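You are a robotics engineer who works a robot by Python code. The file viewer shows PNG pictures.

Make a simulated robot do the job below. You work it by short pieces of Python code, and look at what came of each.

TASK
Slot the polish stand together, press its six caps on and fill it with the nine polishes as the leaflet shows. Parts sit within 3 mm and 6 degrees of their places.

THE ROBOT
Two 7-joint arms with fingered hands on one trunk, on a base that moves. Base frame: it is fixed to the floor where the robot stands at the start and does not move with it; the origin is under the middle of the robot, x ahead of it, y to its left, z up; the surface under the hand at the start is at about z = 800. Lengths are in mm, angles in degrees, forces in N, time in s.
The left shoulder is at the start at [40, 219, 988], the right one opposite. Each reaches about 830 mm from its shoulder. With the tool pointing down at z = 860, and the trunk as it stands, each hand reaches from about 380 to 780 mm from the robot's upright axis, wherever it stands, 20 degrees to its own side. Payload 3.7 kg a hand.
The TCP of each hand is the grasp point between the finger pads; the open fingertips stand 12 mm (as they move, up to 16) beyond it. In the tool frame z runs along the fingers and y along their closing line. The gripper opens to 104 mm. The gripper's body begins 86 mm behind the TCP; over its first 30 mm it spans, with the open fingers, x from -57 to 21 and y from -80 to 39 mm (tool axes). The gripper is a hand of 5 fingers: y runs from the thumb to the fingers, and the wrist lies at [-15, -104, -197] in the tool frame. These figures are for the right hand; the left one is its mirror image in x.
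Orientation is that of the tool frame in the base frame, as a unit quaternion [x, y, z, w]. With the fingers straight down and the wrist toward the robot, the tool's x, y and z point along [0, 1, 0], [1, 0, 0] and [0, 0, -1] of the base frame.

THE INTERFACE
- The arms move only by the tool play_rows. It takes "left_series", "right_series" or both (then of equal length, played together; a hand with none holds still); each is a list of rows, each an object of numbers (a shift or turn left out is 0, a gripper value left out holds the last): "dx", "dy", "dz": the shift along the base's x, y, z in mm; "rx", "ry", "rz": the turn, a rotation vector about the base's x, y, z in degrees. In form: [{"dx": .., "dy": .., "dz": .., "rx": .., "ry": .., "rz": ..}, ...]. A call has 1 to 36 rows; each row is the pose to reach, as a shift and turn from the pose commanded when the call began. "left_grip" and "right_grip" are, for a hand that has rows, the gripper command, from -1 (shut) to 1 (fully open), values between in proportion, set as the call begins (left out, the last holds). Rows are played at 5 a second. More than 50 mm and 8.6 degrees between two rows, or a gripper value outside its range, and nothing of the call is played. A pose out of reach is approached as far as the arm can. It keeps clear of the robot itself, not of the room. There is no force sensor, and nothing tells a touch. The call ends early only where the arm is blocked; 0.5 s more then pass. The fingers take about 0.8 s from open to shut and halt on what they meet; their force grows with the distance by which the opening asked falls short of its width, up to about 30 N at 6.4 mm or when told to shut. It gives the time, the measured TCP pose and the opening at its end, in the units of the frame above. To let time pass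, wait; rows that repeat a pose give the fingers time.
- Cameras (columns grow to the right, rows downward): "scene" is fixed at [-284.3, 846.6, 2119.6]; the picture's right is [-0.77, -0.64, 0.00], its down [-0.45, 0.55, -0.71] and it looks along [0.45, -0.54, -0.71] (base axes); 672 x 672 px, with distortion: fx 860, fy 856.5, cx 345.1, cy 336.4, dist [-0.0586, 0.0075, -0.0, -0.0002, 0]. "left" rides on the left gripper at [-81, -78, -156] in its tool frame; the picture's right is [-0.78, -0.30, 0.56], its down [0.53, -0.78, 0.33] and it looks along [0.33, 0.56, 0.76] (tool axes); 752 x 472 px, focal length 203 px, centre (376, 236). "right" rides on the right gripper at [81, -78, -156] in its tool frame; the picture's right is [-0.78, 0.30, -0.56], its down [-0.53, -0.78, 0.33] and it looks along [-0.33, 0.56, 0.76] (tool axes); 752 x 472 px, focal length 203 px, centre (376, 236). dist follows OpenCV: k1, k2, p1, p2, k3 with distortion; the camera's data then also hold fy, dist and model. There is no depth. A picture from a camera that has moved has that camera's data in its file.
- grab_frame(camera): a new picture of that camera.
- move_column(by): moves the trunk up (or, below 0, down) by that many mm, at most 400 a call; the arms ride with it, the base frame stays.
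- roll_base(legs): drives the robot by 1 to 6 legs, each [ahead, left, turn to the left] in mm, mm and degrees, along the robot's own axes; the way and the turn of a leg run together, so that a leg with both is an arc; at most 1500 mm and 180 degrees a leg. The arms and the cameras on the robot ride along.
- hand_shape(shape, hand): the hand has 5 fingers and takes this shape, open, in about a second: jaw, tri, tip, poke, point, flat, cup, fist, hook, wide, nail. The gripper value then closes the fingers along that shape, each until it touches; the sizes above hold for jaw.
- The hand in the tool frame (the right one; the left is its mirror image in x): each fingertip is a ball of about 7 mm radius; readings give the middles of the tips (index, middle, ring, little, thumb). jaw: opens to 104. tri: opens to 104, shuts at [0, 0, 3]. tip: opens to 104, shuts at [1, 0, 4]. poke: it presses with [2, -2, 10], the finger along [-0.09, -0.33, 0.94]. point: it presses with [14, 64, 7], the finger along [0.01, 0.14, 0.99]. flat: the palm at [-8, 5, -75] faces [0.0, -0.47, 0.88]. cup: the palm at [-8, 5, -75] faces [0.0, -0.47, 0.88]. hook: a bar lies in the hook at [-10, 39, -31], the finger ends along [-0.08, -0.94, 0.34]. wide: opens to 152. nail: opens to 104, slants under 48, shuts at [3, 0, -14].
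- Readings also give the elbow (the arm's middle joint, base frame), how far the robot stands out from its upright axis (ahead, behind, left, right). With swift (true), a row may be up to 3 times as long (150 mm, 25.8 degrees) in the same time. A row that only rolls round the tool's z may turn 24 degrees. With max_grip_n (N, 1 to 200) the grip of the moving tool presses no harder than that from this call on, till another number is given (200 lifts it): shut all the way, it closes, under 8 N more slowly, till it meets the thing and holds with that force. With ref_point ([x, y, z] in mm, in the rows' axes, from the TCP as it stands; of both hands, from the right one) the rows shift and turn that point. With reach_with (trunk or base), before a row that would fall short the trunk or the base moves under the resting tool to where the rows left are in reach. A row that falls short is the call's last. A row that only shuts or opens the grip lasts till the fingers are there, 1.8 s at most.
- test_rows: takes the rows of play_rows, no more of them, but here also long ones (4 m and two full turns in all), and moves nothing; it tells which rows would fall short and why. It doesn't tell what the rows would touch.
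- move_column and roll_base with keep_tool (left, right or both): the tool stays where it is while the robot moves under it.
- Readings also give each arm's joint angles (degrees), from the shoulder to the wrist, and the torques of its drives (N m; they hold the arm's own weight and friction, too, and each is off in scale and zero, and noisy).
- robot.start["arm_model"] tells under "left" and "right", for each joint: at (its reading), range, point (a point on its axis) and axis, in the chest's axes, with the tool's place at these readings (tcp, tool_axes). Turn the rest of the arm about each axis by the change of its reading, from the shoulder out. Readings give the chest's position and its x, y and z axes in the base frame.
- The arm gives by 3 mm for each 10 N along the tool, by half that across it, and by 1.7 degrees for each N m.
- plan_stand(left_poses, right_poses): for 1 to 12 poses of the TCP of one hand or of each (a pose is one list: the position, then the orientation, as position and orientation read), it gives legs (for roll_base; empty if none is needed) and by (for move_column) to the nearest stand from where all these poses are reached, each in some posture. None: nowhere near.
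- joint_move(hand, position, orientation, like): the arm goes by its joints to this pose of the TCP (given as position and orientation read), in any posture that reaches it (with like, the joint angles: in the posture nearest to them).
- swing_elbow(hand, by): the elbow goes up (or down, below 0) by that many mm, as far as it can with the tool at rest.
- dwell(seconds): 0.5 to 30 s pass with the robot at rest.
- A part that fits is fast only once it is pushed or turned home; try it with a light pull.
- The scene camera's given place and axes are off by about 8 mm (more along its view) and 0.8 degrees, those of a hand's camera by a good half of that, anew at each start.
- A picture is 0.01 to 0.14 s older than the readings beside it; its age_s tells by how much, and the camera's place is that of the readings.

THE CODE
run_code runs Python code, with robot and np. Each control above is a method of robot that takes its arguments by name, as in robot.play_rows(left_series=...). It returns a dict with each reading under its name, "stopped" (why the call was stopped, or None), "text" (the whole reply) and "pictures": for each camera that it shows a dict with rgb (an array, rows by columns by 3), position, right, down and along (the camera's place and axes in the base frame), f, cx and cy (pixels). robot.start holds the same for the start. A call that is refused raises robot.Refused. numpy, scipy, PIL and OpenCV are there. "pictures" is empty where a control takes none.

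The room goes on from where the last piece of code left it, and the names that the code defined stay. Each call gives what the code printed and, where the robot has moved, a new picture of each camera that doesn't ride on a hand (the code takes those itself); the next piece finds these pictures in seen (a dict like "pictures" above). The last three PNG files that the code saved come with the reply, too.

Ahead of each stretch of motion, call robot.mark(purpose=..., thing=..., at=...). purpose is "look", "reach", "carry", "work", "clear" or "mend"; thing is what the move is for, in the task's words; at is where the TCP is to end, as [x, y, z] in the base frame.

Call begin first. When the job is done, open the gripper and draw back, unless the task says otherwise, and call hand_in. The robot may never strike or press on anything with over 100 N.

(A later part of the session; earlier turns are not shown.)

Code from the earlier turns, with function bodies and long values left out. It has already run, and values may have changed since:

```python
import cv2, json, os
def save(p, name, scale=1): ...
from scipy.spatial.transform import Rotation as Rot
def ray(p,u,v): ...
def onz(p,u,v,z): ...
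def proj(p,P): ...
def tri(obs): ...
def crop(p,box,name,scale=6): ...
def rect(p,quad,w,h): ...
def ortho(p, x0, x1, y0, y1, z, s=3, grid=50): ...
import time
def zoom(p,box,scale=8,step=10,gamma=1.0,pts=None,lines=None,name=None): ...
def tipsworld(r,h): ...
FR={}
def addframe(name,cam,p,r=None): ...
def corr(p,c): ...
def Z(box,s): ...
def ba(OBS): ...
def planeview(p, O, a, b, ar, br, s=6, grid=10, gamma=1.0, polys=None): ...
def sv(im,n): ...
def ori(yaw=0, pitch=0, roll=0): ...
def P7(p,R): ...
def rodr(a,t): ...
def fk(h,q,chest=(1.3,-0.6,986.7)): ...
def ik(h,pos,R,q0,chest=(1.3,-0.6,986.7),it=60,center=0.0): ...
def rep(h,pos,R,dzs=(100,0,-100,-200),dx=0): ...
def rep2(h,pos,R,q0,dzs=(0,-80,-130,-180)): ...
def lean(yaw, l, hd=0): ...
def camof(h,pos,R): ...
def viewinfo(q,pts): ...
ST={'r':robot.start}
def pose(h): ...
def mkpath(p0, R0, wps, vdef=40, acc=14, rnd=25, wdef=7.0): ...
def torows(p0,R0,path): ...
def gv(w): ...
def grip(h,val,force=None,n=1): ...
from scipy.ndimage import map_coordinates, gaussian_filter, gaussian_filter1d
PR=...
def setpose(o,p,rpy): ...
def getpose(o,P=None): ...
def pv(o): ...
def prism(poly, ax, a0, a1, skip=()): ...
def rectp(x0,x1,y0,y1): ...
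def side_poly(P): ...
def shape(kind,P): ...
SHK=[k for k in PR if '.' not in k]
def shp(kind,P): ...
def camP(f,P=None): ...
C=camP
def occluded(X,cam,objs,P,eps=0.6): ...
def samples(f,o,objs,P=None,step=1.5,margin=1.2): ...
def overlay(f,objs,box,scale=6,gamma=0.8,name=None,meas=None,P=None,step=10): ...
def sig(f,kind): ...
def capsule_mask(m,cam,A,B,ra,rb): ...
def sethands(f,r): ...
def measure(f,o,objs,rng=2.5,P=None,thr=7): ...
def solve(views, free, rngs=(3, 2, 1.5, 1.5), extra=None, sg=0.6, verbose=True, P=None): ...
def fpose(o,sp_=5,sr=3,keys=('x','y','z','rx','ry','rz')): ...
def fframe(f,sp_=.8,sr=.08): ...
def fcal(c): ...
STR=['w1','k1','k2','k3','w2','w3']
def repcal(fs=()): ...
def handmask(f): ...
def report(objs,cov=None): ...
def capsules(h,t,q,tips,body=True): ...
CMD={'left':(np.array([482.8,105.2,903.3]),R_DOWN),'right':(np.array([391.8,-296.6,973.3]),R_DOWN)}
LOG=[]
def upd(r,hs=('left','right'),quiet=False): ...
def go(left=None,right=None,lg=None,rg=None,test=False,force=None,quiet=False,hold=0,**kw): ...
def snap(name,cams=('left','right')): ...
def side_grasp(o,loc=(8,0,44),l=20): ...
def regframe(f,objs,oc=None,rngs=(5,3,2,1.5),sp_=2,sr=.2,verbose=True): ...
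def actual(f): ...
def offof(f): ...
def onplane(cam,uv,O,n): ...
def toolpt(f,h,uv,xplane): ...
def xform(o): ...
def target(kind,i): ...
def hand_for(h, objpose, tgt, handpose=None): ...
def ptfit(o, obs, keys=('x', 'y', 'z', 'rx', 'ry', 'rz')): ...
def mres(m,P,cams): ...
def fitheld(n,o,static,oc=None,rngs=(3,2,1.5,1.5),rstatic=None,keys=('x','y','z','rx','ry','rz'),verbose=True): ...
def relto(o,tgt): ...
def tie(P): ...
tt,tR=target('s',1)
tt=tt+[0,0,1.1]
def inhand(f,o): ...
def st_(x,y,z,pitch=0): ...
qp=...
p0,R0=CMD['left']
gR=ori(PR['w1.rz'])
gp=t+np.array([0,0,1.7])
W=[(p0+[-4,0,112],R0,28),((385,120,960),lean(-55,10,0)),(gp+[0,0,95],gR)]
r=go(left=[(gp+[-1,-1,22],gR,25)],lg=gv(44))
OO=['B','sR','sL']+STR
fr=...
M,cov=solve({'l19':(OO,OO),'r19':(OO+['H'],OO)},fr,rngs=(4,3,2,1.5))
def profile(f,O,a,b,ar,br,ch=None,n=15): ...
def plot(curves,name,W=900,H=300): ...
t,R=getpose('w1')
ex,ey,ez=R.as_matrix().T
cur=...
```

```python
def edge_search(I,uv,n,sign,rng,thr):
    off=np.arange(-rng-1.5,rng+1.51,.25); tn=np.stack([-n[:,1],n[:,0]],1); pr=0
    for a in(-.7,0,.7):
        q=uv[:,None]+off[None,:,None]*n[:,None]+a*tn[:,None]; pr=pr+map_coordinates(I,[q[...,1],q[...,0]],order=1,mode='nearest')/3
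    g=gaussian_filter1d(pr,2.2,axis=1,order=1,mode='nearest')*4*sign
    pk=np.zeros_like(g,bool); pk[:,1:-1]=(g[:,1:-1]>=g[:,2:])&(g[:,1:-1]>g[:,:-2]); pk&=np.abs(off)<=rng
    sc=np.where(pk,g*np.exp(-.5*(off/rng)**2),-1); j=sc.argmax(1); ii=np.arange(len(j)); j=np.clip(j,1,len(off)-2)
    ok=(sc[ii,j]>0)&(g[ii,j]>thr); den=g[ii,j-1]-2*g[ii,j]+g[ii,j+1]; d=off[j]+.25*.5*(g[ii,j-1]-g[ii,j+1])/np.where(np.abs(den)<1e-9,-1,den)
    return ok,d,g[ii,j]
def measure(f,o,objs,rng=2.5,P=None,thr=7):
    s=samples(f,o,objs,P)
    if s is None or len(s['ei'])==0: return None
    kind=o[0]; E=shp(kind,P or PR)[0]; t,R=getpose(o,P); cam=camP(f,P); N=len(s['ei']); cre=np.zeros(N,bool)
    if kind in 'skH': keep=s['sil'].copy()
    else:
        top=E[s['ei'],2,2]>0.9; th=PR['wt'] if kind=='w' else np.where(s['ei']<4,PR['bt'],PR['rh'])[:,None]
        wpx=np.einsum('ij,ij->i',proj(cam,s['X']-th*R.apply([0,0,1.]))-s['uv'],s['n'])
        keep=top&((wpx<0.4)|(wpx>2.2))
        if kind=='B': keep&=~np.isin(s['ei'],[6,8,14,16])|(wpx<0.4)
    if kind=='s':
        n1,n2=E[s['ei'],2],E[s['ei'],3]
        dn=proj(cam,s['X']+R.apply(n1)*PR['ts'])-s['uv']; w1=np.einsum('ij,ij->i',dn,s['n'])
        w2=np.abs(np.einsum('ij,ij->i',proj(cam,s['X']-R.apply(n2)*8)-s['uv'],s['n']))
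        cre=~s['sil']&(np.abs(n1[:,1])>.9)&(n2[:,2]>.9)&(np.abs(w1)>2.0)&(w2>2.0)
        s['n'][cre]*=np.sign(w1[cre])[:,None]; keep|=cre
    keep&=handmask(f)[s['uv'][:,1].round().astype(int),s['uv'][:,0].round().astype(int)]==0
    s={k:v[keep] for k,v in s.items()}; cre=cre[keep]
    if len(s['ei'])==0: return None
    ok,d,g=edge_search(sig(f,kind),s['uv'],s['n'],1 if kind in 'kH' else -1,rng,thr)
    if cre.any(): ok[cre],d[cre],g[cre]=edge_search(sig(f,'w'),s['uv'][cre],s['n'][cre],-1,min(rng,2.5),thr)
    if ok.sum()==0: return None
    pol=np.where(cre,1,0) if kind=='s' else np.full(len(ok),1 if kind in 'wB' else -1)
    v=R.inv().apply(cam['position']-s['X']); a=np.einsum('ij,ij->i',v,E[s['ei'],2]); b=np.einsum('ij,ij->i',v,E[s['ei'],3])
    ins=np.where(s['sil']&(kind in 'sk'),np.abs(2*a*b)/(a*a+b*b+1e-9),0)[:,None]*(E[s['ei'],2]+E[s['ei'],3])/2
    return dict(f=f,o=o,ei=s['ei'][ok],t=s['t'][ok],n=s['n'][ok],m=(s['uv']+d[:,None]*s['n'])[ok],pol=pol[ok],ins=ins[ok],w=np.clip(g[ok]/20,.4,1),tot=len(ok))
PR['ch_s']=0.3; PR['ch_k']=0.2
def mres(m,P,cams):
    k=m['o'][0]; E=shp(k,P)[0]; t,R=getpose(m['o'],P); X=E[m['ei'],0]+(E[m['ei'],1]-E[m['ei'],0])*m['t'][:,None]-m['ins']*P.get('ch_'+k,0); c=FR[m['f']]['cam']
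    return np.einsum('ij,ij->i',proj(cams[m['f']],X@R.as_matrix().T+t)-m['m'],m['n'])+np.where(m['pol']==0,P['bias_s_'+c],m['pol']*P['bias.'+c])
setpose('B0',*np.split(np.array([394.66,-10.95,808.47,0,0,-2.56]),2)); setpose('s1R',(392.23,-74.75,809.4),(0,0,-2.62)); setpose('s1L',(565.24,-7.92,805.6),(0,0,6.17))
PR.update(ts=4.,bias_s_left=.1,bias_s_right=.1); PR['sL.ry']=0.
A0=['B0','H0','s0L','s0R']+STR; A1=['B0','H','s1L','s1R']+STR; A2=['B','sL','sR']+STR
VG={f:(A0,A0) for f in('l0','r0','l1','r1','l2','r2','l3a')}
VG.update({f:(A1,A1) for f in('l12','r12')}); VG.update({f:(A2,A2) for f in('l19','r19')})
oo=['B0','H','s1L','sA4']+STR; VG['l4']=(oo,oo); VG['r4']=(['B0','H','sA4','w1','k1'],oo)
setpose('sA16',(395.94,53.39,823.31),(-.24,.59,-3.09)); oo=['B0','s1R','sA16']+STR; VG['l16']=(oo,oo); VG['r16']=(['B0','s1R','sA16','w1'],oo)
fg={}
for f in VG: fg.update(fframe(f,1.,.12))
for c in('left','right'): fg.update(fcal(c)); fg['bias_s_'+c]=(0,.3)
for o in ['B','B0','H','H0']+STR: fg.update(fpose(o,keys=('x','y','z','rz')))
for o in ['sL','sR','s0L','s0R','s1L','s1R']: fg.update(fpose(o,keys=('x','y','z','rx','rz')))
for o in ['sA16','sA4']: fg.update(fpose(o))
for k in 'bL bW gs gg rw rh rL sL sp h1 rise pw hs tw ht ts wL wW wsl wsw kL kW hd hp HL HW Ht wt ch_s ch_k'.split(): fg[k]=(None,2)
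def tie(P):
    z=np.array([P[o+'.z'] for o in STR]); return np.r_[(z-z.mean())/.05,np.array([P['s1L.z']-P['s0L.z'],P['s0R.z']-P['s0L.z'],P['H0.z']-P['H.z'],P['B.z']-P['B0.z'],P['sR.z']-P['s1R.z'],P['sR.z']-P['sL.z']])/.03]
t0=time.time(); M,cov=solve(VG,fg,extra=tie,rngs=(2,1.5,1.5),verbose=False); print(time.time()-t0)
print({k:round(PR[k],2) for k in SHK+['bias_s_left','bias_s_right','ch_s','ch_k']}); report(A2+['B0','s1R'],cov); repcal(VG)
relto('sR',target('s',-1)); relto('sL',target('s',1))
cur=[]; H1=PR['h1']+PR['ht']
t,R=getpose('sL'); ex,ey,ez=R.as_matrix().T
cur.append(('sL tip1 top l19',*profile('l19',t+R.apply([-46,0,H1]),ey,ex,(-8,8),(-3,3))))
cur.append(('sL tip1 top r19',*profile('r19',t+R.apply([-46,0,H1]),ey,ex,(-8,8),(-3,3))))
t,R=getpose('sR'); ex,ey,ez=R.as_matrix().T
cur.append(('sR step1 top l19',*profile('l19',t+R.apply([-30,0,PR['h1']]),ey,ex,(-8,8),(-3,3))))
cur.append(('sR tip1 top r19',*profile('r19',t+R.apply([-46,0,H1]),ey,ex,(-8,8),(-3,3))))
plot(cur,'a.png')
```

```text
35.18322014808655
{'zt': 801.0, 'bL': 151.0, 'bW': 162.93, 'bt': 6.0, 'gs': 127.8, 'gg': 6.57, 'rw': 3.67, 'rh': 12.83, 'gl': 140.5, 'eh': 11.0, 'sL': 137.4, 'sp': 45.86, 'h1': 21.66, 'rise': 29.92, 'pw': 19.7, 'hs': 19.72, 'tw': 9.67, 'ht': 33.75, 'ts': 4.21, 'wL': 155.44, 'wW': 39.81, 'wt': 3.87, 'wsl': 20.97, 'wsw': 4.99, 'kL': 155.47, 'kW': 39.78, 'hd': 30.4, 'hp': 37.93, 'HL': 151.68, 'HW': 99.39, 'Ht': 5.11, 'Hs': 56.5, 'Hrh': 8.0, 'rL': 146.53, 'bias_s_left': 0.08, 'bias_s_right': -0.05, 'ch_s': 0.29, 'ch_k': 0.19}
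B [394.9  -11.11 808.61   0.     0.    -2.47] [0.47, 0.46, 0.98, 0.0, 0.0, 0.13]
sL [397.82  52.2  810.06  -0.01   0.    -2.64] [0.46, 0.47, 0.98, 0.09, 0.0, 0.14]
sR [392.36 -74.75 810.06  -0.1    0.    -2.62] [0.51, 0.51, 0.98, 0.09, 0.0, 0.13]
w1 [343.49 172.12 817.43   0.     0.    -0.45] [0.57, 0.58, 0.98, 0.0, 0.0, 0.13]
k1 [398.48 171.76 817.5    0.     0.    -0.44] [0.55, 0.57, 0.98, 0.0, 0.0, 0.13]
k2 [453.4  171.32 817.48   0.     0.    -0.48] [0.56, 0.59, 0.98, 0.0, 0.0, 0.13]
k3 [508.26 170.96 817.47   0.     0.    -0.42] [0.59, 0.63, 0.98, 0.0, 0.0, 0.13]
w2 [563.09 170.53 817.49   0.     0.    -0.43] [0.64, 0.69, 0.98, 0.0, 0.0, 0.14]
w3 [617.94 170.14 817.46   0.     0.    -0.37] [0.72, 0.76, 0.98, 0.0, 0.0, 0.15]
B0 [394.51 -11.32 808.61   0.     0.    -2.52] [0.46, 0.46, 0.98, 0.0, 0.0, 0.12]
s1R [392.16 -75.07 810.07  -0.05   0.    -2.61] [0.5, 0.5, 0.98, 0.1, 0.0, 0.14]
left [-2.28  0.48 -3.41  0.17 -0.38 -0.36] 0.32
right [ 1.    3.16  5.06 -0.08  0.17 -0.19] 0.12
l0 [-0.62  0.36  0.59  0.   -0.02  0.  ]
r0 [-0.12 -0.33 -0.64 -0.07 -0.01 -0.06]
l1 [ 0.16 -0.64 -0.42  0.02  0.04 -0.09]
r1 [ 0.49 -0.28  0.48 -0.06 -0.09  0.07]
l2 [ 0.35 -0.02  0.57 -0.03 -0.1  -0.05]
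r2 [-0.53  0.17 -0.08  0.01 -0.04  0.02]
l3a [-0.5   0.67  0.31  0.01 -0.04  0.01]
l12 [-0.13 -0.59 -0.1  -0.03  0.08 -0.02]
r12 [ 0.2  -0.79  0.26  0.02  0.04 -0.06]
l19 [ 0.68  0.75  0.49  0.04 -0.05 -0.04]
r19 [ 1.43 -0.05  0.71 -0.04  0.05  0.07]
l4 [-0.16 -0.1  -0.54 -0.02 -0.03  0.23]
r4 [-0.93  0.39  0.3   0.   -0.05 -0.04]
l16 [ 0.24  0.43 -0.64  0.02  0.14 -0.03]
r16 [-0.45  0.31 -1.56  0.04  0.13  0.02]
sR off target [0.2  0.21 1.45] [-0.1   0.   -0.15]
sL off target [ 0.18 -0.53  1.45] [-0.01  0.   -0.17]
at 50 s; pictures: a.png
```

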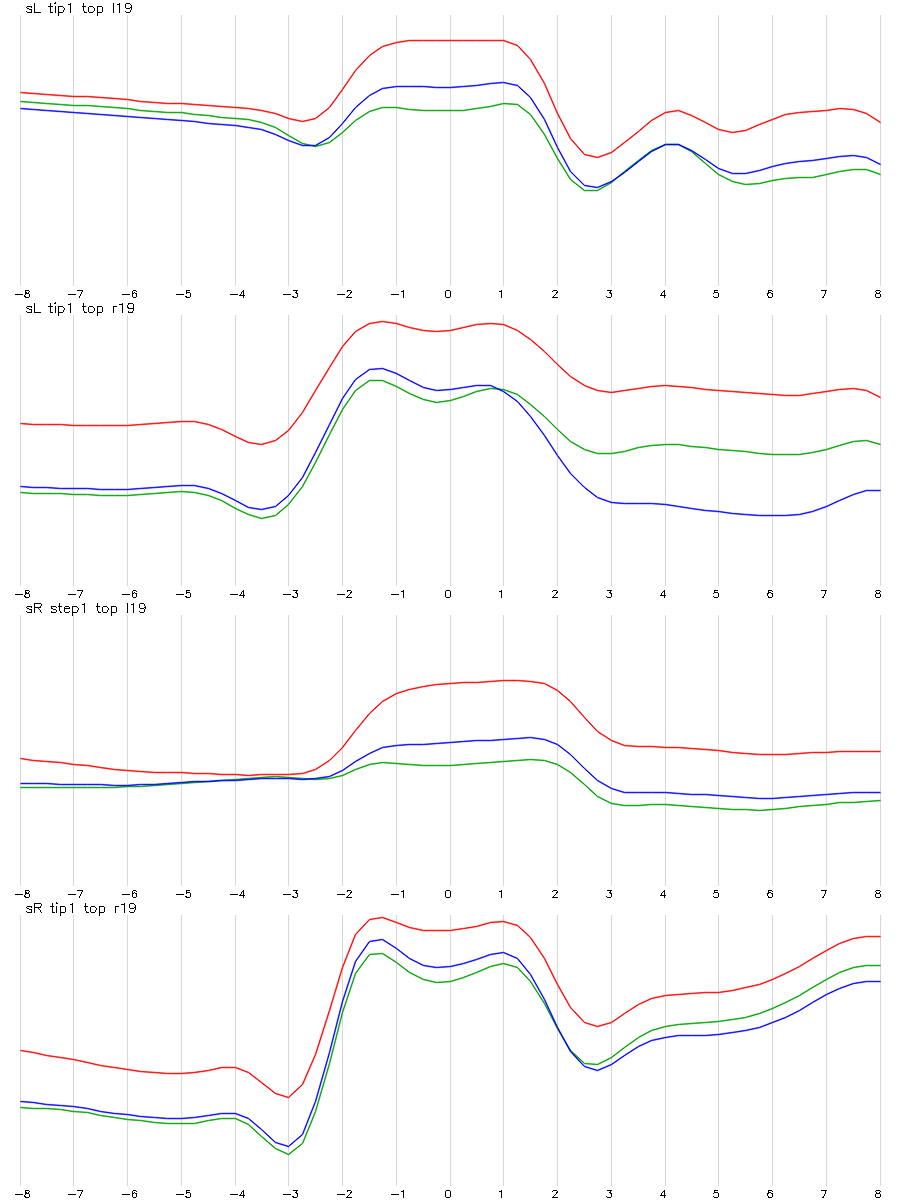

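```python
off,_=offof('l19'); print(off)
t,R=getpose('w1'); gR=ori(PR['w1.rz']); gp=t+np.array([-1.8,0,1.4])
go(left=[(gp-off,gR,10)])
snap('20',('left',)); regframe('l20',A2,verbose=False); print('at grasp',actual('l20')[0]-gp)
zoom(FR['l20'],(300,190,500,360),6,gamma=.6,name='a.png')
```

```text
[-0.52511249  0.36649436  1.58884404]
left t 50.9 p [340.9 172.5 816.4] -cmd [-1.3  0.7 -0.8] [-0.24 -0.08 -0.2 ] w 42.4 q [125.1, 57.4, -86.0, 138.9, 91.0, -91.8, 81.1] tq [7.2, -2.02, 4.04, -3.93, -1.09, 0.21, 0.28] el [193.9, 475.7, 968.4]
at grasp [ 1.61264079  0.37826535 -1.99486025]
at 51 s; pictures: scene, a.png
```

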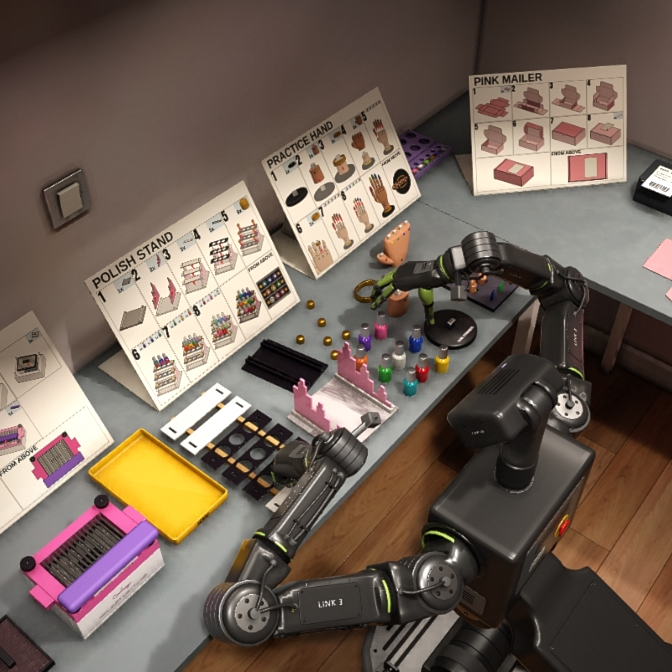

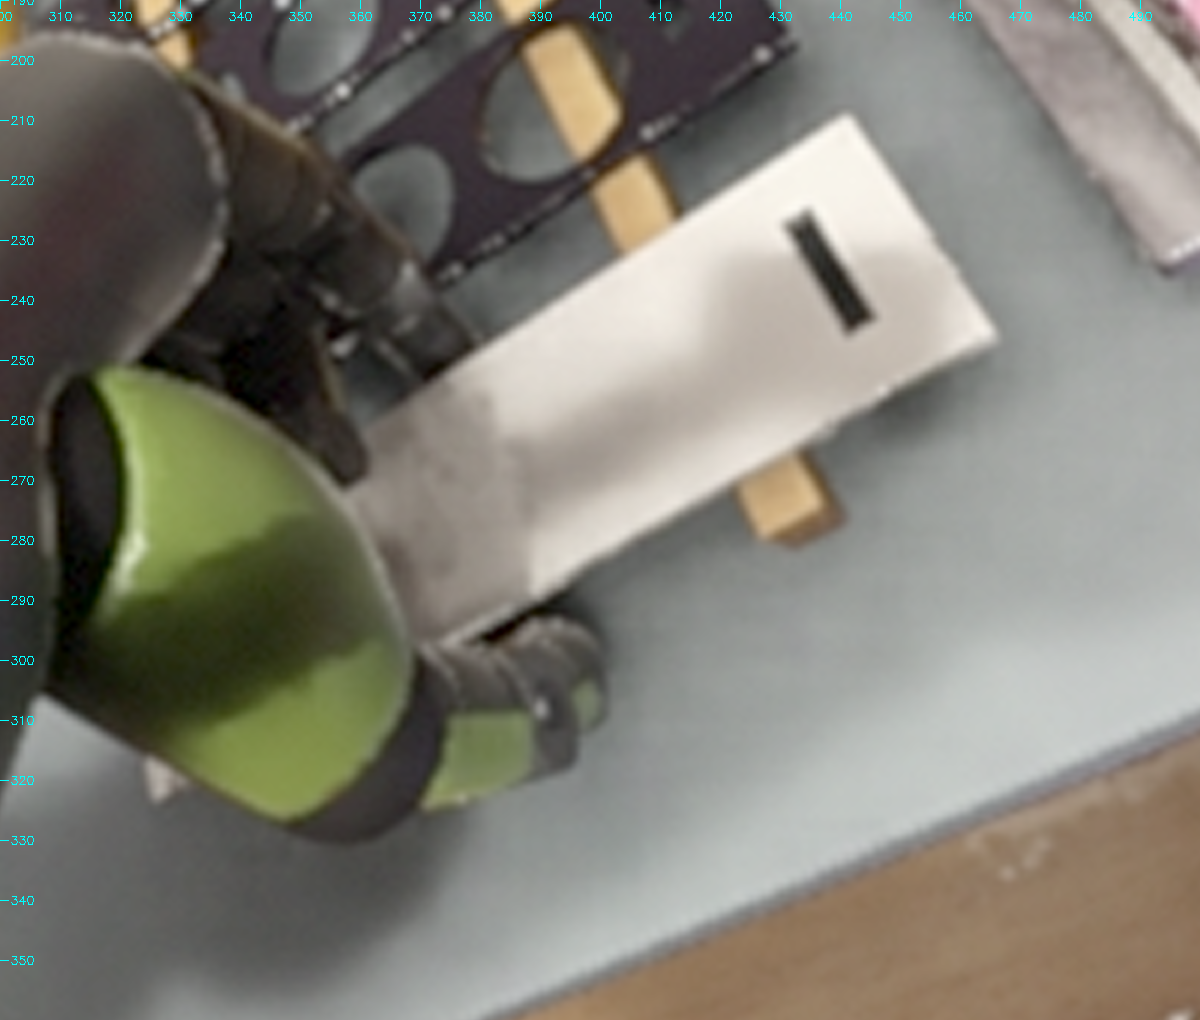

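```python
def post(s,i,h=None):
    t,R=getpose(s); return t+R.apply([(i-1)*PR['sp'],0,PR['h1']+i*PR['rise']+(PR['ht'] if h is None else h)])
def seat(i,h):
    # pose of a strip whose underside is h over step i, centred on the two posts
    a,b=post('sR',i,h),post('sL',i,h); d=b-a; yaw=np.degrees(np.arctan2(-d[0],d[1]))
    return (a+b)/2+[0,0,PR['wt']],Rot.from_euler('z',yaw,degrees=True)
def slots(o,i,verbose=True):
    t,R=getpose(o); RB=getpose('B')[1]; out=[]
    for s,sg in(('sR',-1),('sL',1)):
        X=t+R.apply([0,sg*PR['gs']/2,-PR['wt']]); tp,Rs=getpose(s); d=Rs.inv().apply(X-post(s,i)); out.append(d)
    if verbose: print(o,'slot-post  R',out[0].round(2),' L',out[1].round(2),' rot',np.degrees((RB.inv()*R).as_rotvec()).round(2))
    return out
tt,tR=seat(0,PR['ht']+8); print(tt)
robot.mark(purpose='carry',thing='front white shelf',at=(seat(0,0)[0]).round(0).tolist())
p0,R0=CMD['left']
r=go(left=[(p0+[0,0,1.2],R0)],lg=gv(30),force=12,hold=3); print(r['left_fingertips'])
p0,R0=CMD['left']
pe,Re=hand_for('left',getpose('w1'),(tt,tR))
r=go(left=[(p0+[0,0,14],R0,8),(p0+[0,-10,84],R0,30),(pe+[0,0,24],Re,35),(pe,Re,10)],rnd=18); print(r['left_fingertips'])
snap('21'); setpose('wA',tt,tR.as_euler('xyz',degrees=True))
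S3=['B','sR','sL']
overlay('l21',S3+['wA'],(290,130,560,370),5,name='a.png'); overlay('r21',S3+['wA'],(0,0,330,270),4,name='b.png')
```

```text
[349.27607093  -9.11300484 877.34043471]
left t 52.2 p [340.6 171.4 819.3] -cmd [-1.6 -0.4  0.9] [-0.08 -0.08 -0.2 ] w 25.5 q [125.2, 57.3, -85.9, 138.7, 91.3, -91.9, 81.0] tq [7.5, -2.75, 4.48, -4.09, -1.04, 0.11, 0.28] el [195.3, 473.7, 967.1]
[[-0.8, 12.4, 2.4], [8.9, -3.1, -54.0], [24.4, -7.2, -61.0], [36.3, -8.2, -67.1], [-1.5, -17.6, 1.6]]
left t 55.3 p [346.5  -8.6 877.1] -cmd [-1.5  0.8 -1.3] [0.   0.16 0.19] w 31.0 q [131.2, 19.1, -84.2, 115.0, 96.7, -93.2, 94.6] tq [9.42, 1.81, 4.77, -5.25, -1.03, -0.07, 0.32] el [270.7, 305.1, 1061.5]
[[0.1, 22.0, 4.0], [8.8, -3.6, -46.8], [24.9, -6.7, -54.8], [35.4, -8.2, -62.7], [-1.2, -23.4, 2.7]]
at 55 s; pictures: scene, a.png, b.png
```

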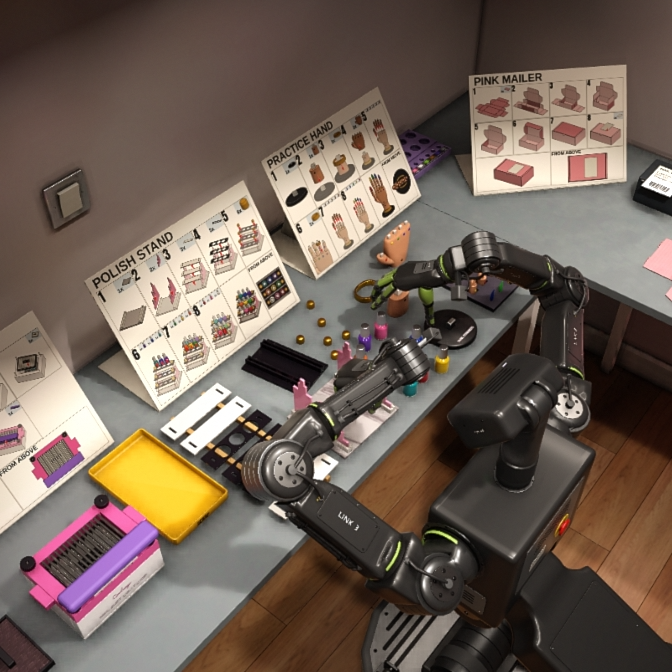

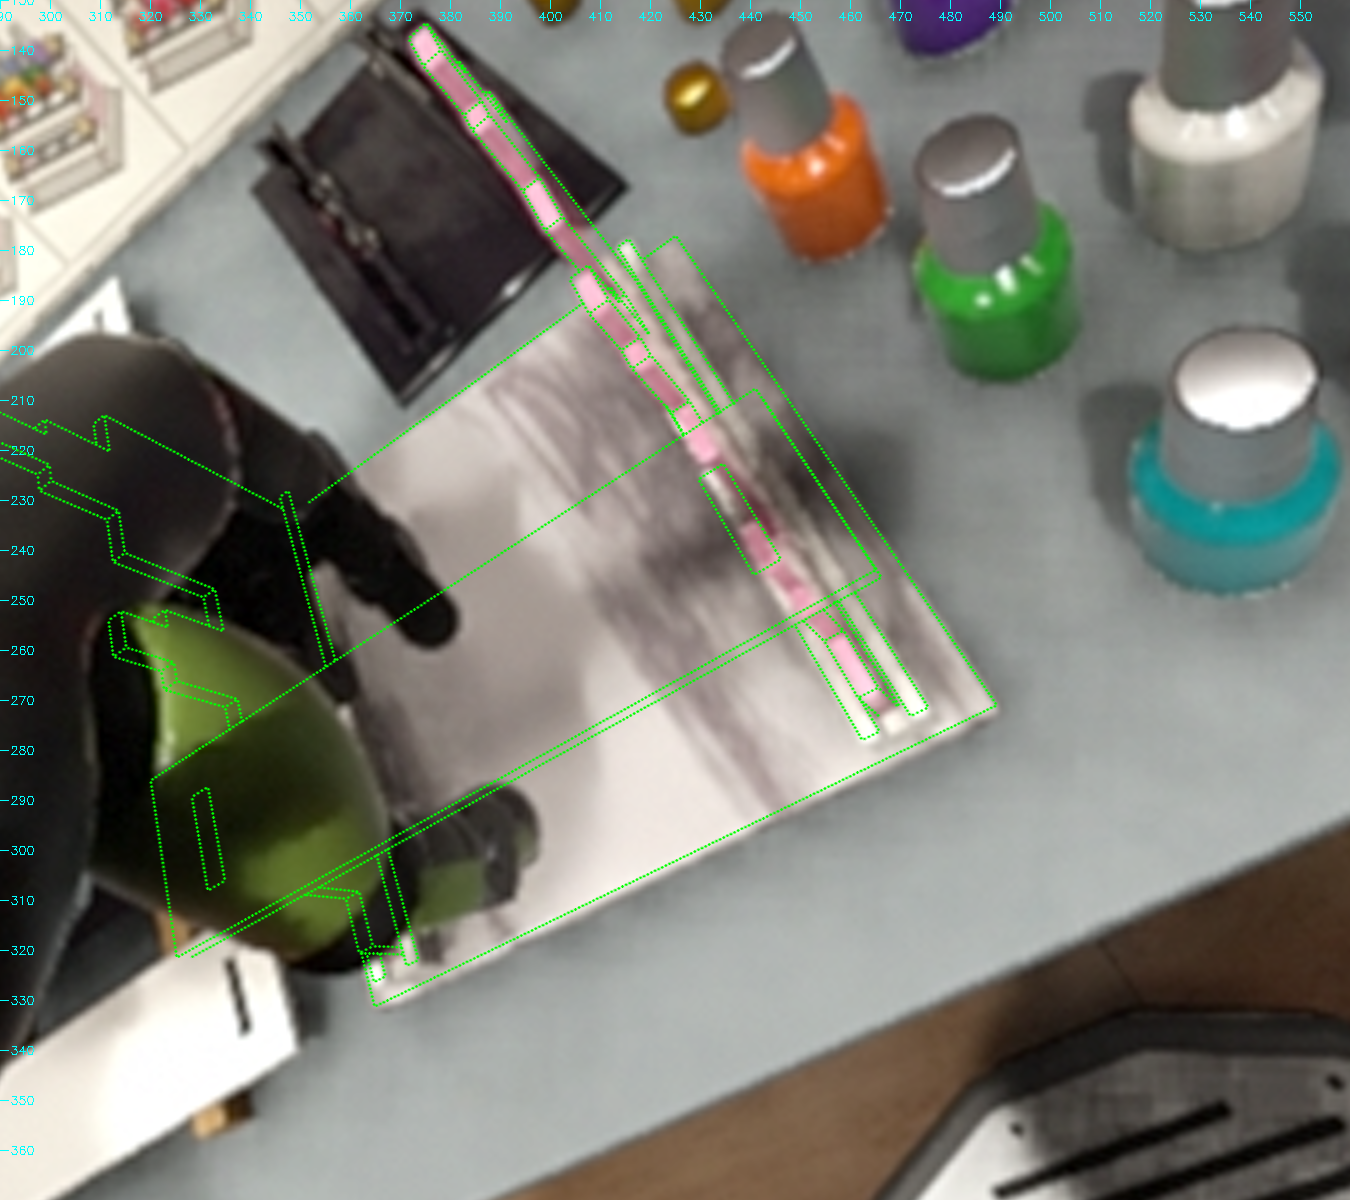

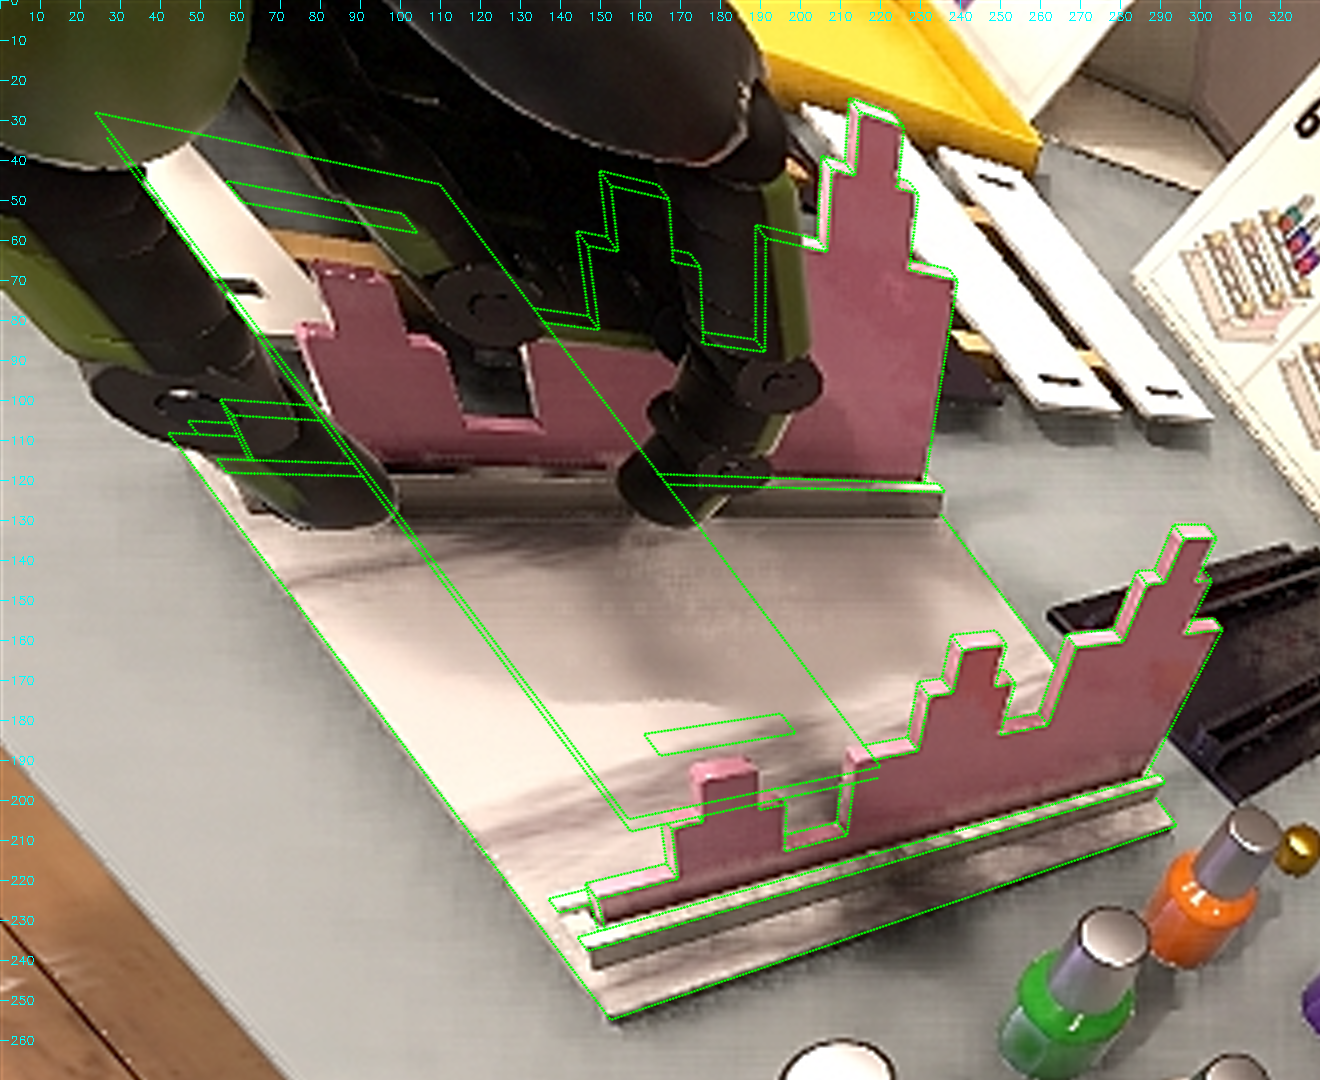

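```python
FR['r21']['xmask']=[[(0,0),(200,0),(207,100),(192,125),(160,135),(150,88),(110,88),(75,40),(36,42),(100,120),(98,135),(20,115),(0,80)]]
regframe('l21',S3,A2); regframe('r21',S3+['w3'],A2); print(offof('l21'))
overlay('l21',A2,(150,150,450,472),4,gamma=.6,name='a.png')
zoom(FR['r21'],(0,0,230,150),7,gamma=.45,pts=proj(C('r21'),actual('l21')[1].apply(np.array(ST['r']['left_fingertips']))+actual('l21')[0]),name='b.png')
snap('21',('scene',)); zoom(FR['s21'],(170,370,370,530),7,name='c.png')
```

```text
l21 B:229/279(0.27) sR:131/202(0.36) sL:2/10(0.48)
r21 B:353/408(0.12) sR:262/273(0.13) sL:145/152(0.16) w3:77/144(0.11)
(array([-0.50758401,  0.89740023, -1.20637389]), array([-0.09734637,  0.19074198, -0.12644737]))
at 55 s; pictures: a.png, b.png, c.png
```

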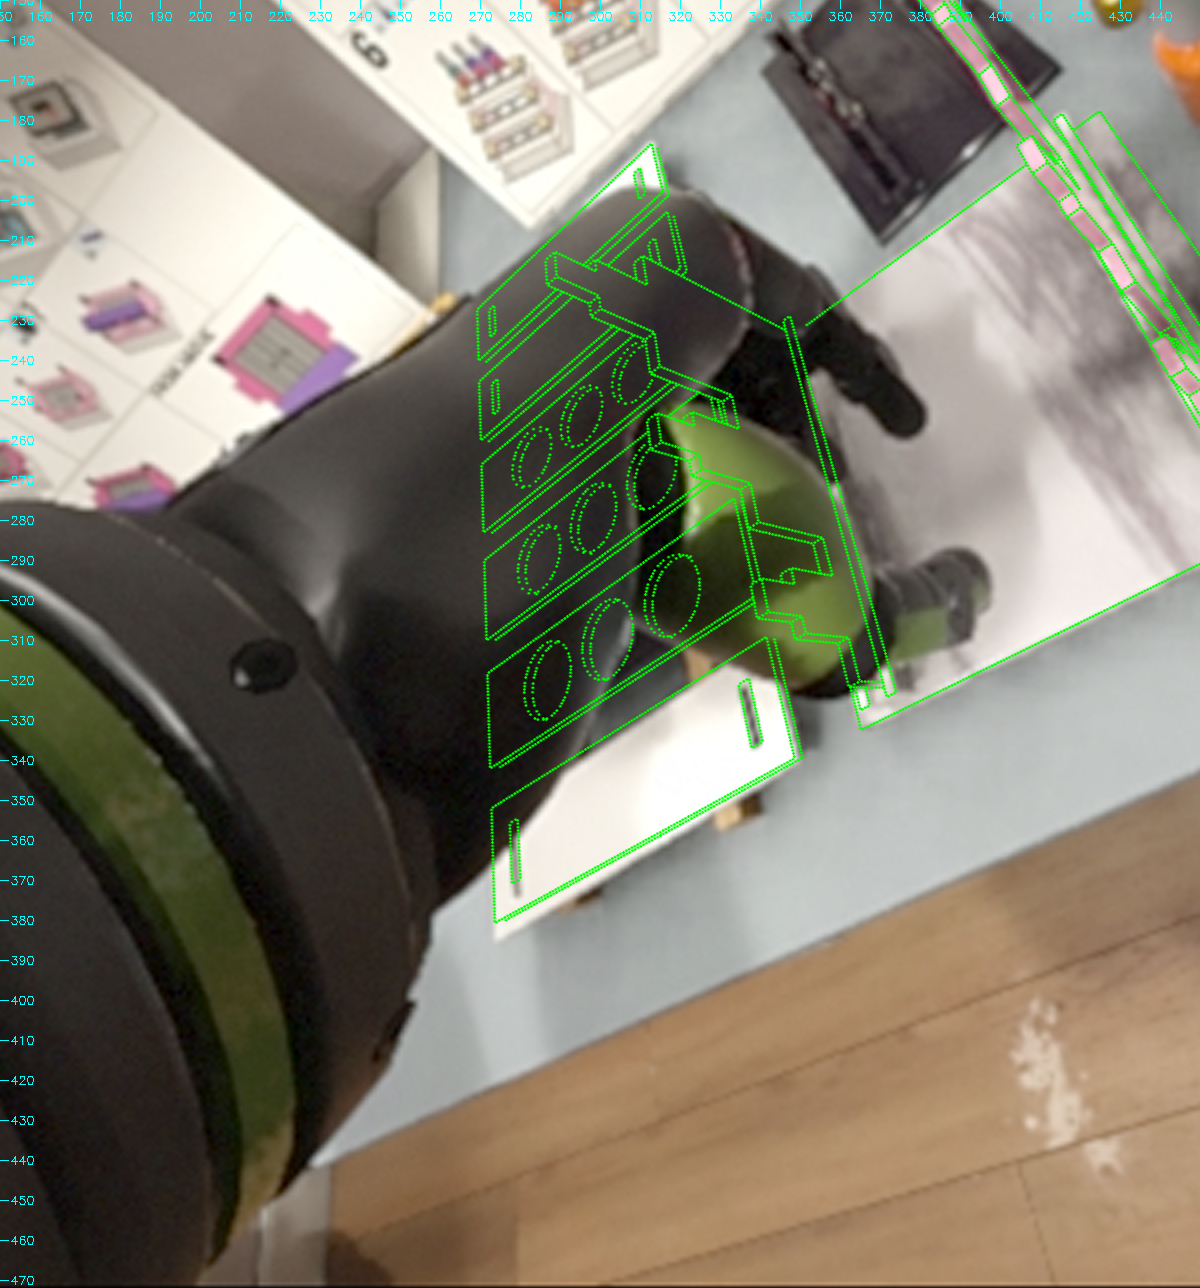

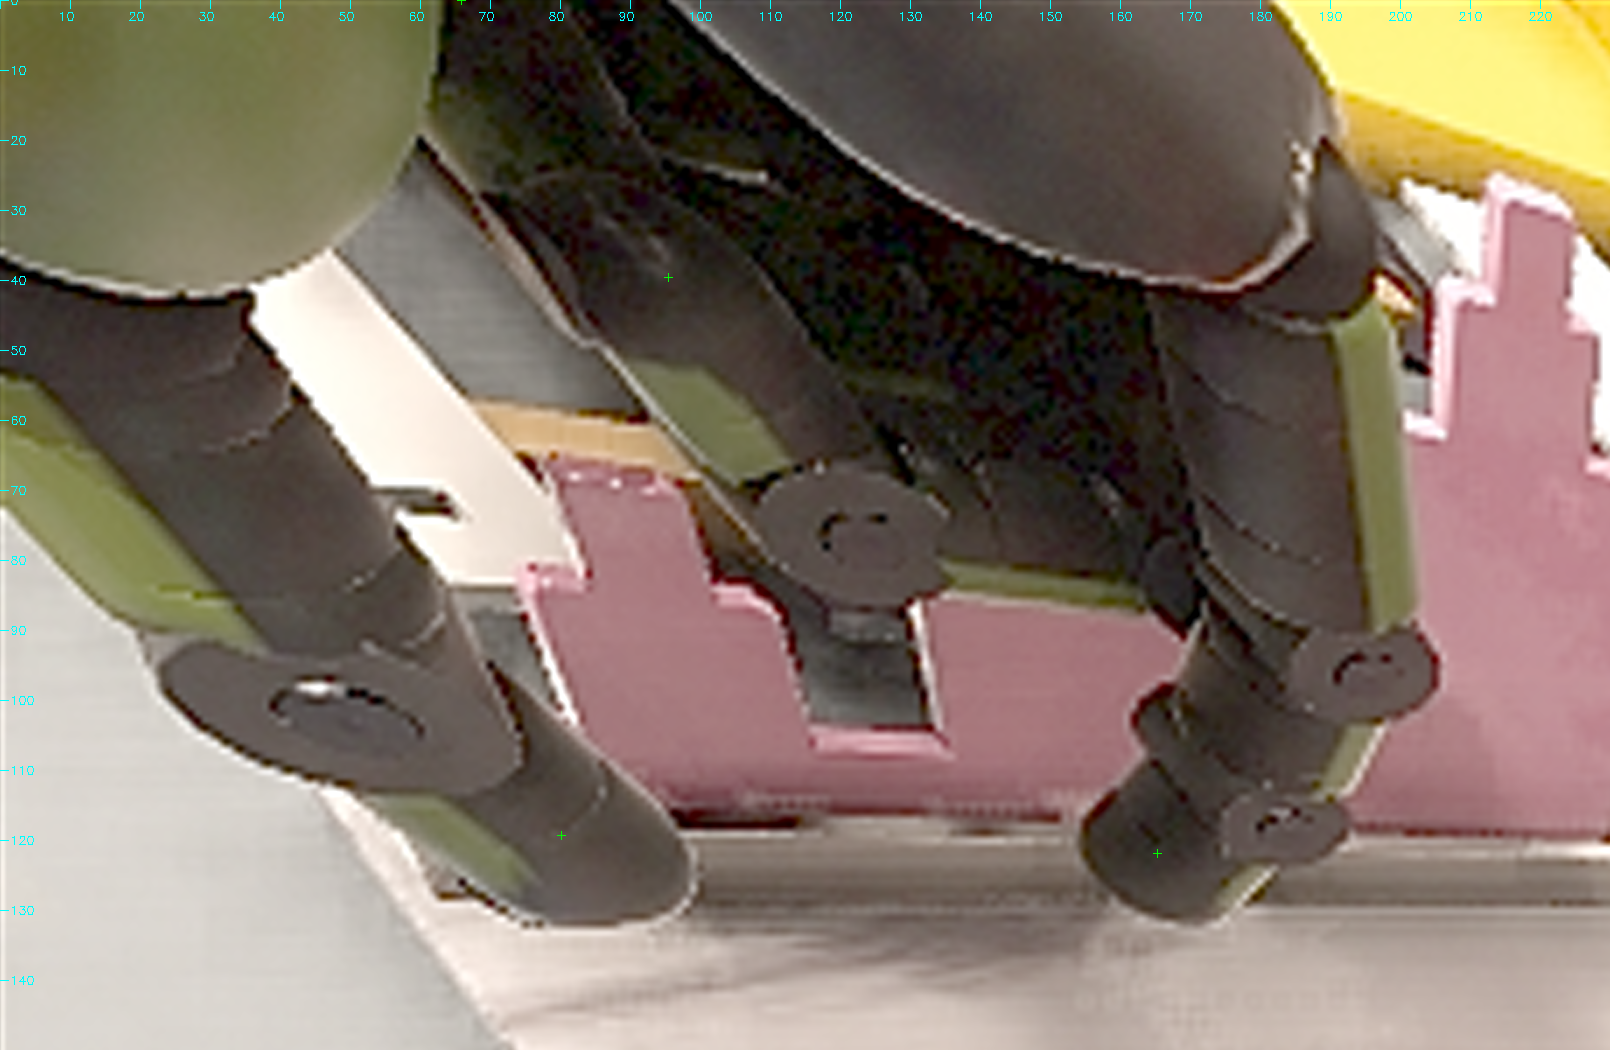

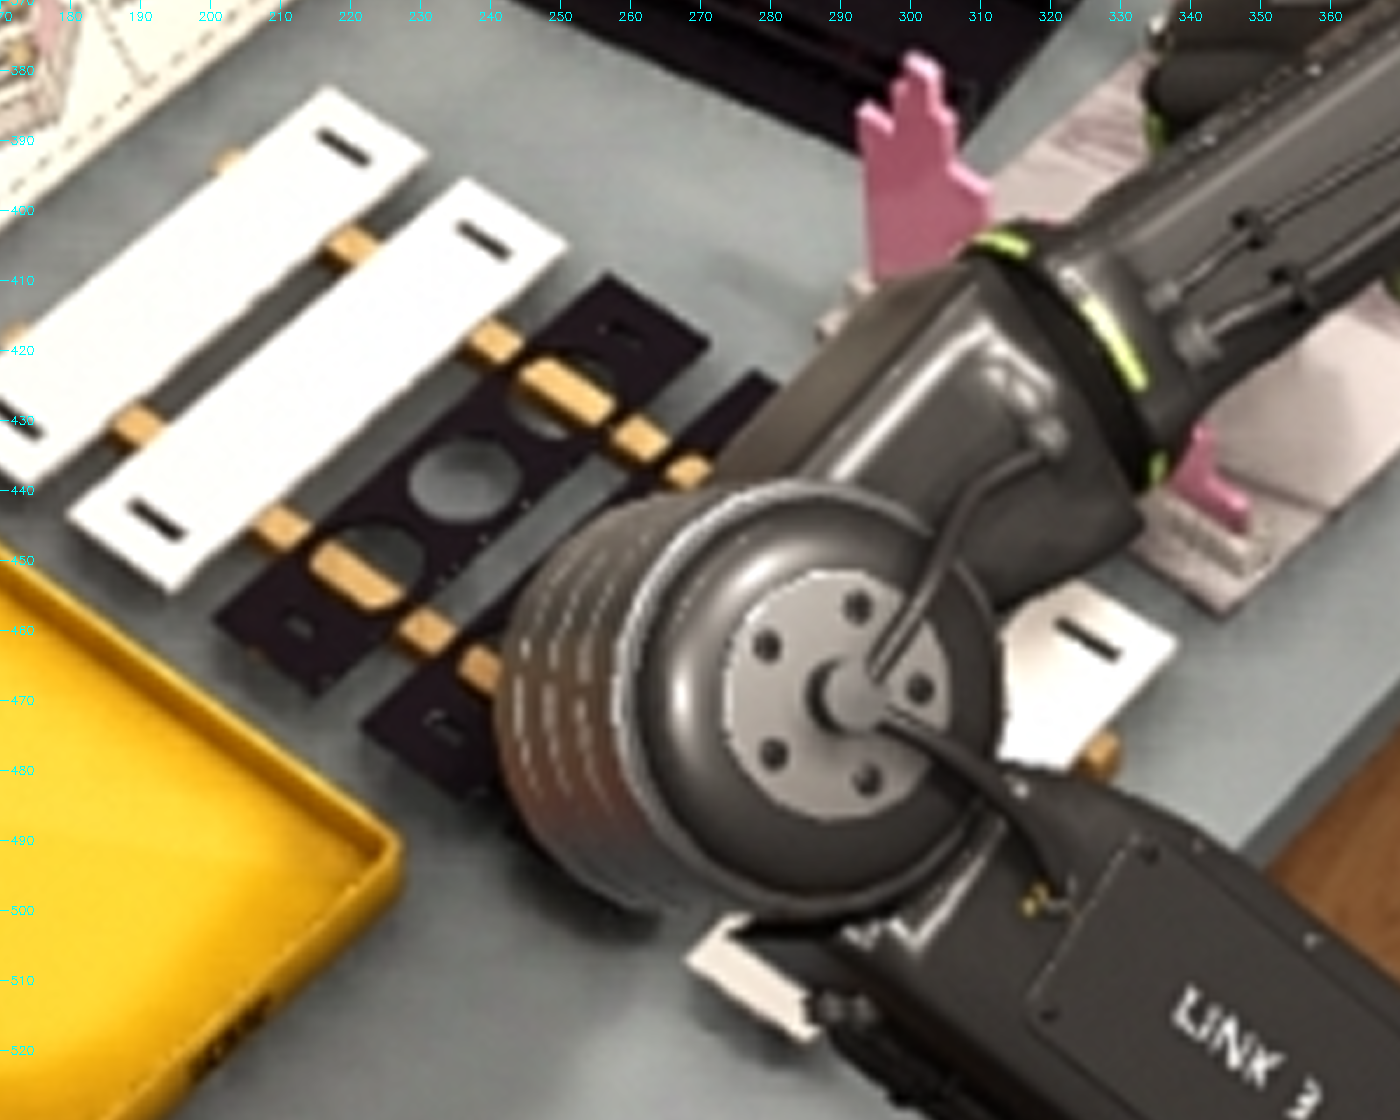

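```python
def sphere_outline(cam,X,r,n=72):
    d=X-cam['position']; D=np.linalg.norm(d); d/=D; a=np.cross(d,[0,0,1.]); a/=np.linalg.norm(a); b=np.cross(d,a); th=np.arange(n)*2*np.pi/n
    rr=r*np.sqrt(1-(r/D)**2); return proj(cam,X-d*r*r/D+rr*(np.cos(th)[:,None]*a+np.sin(th)[:,None]*b))
def dots(im,box,scale,uv,col=(0,255,0),r=12):
    for u,v in uv: cv2.circle(im,(int((u-box[0])*scale*16),int((v-box[1])*scale*16)),r,col,-1,cv2.LINE_AA,4)
    return im
def tipview(f,fh,box,scale,gamma=.5,objs=None):
    p,R=actual(fh); T=R.apply(FR[fh]['tips'])+p
    im=overlay(f,objs,box,scale,gamma) if objs else zoom(FR[f],box,scale,gamma=gamma)
    for i in(0,4): dots(im,box,scale,sphere_outline(C(f),T[i],7),(255,255,0))
    return im
sv(tipview('r21','l21',(40,90,200,145),10),'a.png')
M,cov=solve({'l20':(['B','sL','w1','k1','k2'],A2)},{**fframe('l20',1.5,.15),**fpose('w1',keys=('x','y','rz')),**fpose('k1',keys=('x','y','rz'))}); report(['w1','k1']); print(actual('l20')[0])
sv(np.hstack([tipview('l21','l21',(350,225,415,325),10),tipview('l20','l20',(350,225,415,325),10,objs=['w1','k1'])]),'b.png')
M,cov=solve({'l21':(['B','sR','w1'],A2),'r21':(['B','sR','sL','w1'],A2)},{**fframe('l21',1.5,.15),**fframe('r21',1.5,.15),**fpose('w1',keys=('x','y','rz'))},rngs=(4,3,2,1.5)); report(['w1'])
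```

```text
l20 B:724/744(0.12) sL:289/344(0.28) w1:98/98(0.08) k1:119/159(0.10) k2:96/157(0.19)
w1 [343.44 172.14 817.43   0.     0.    -0.32] 
k1 [400.4  171.67 817.5    0.     0.    -0.42] 
[343.42057093 172.50093669 816.79278565]
l21 B:215/263(0.31) sR:130/202(0.38) w1:62/69(0.05)
r21 B:353/407(0.12) sR:262/273(0.13) sL:144/152(0.16)
w1 [340.08 172.47 817.43   0.     0.     1.35]
at 55 s; pictures: a.png, b.png
```

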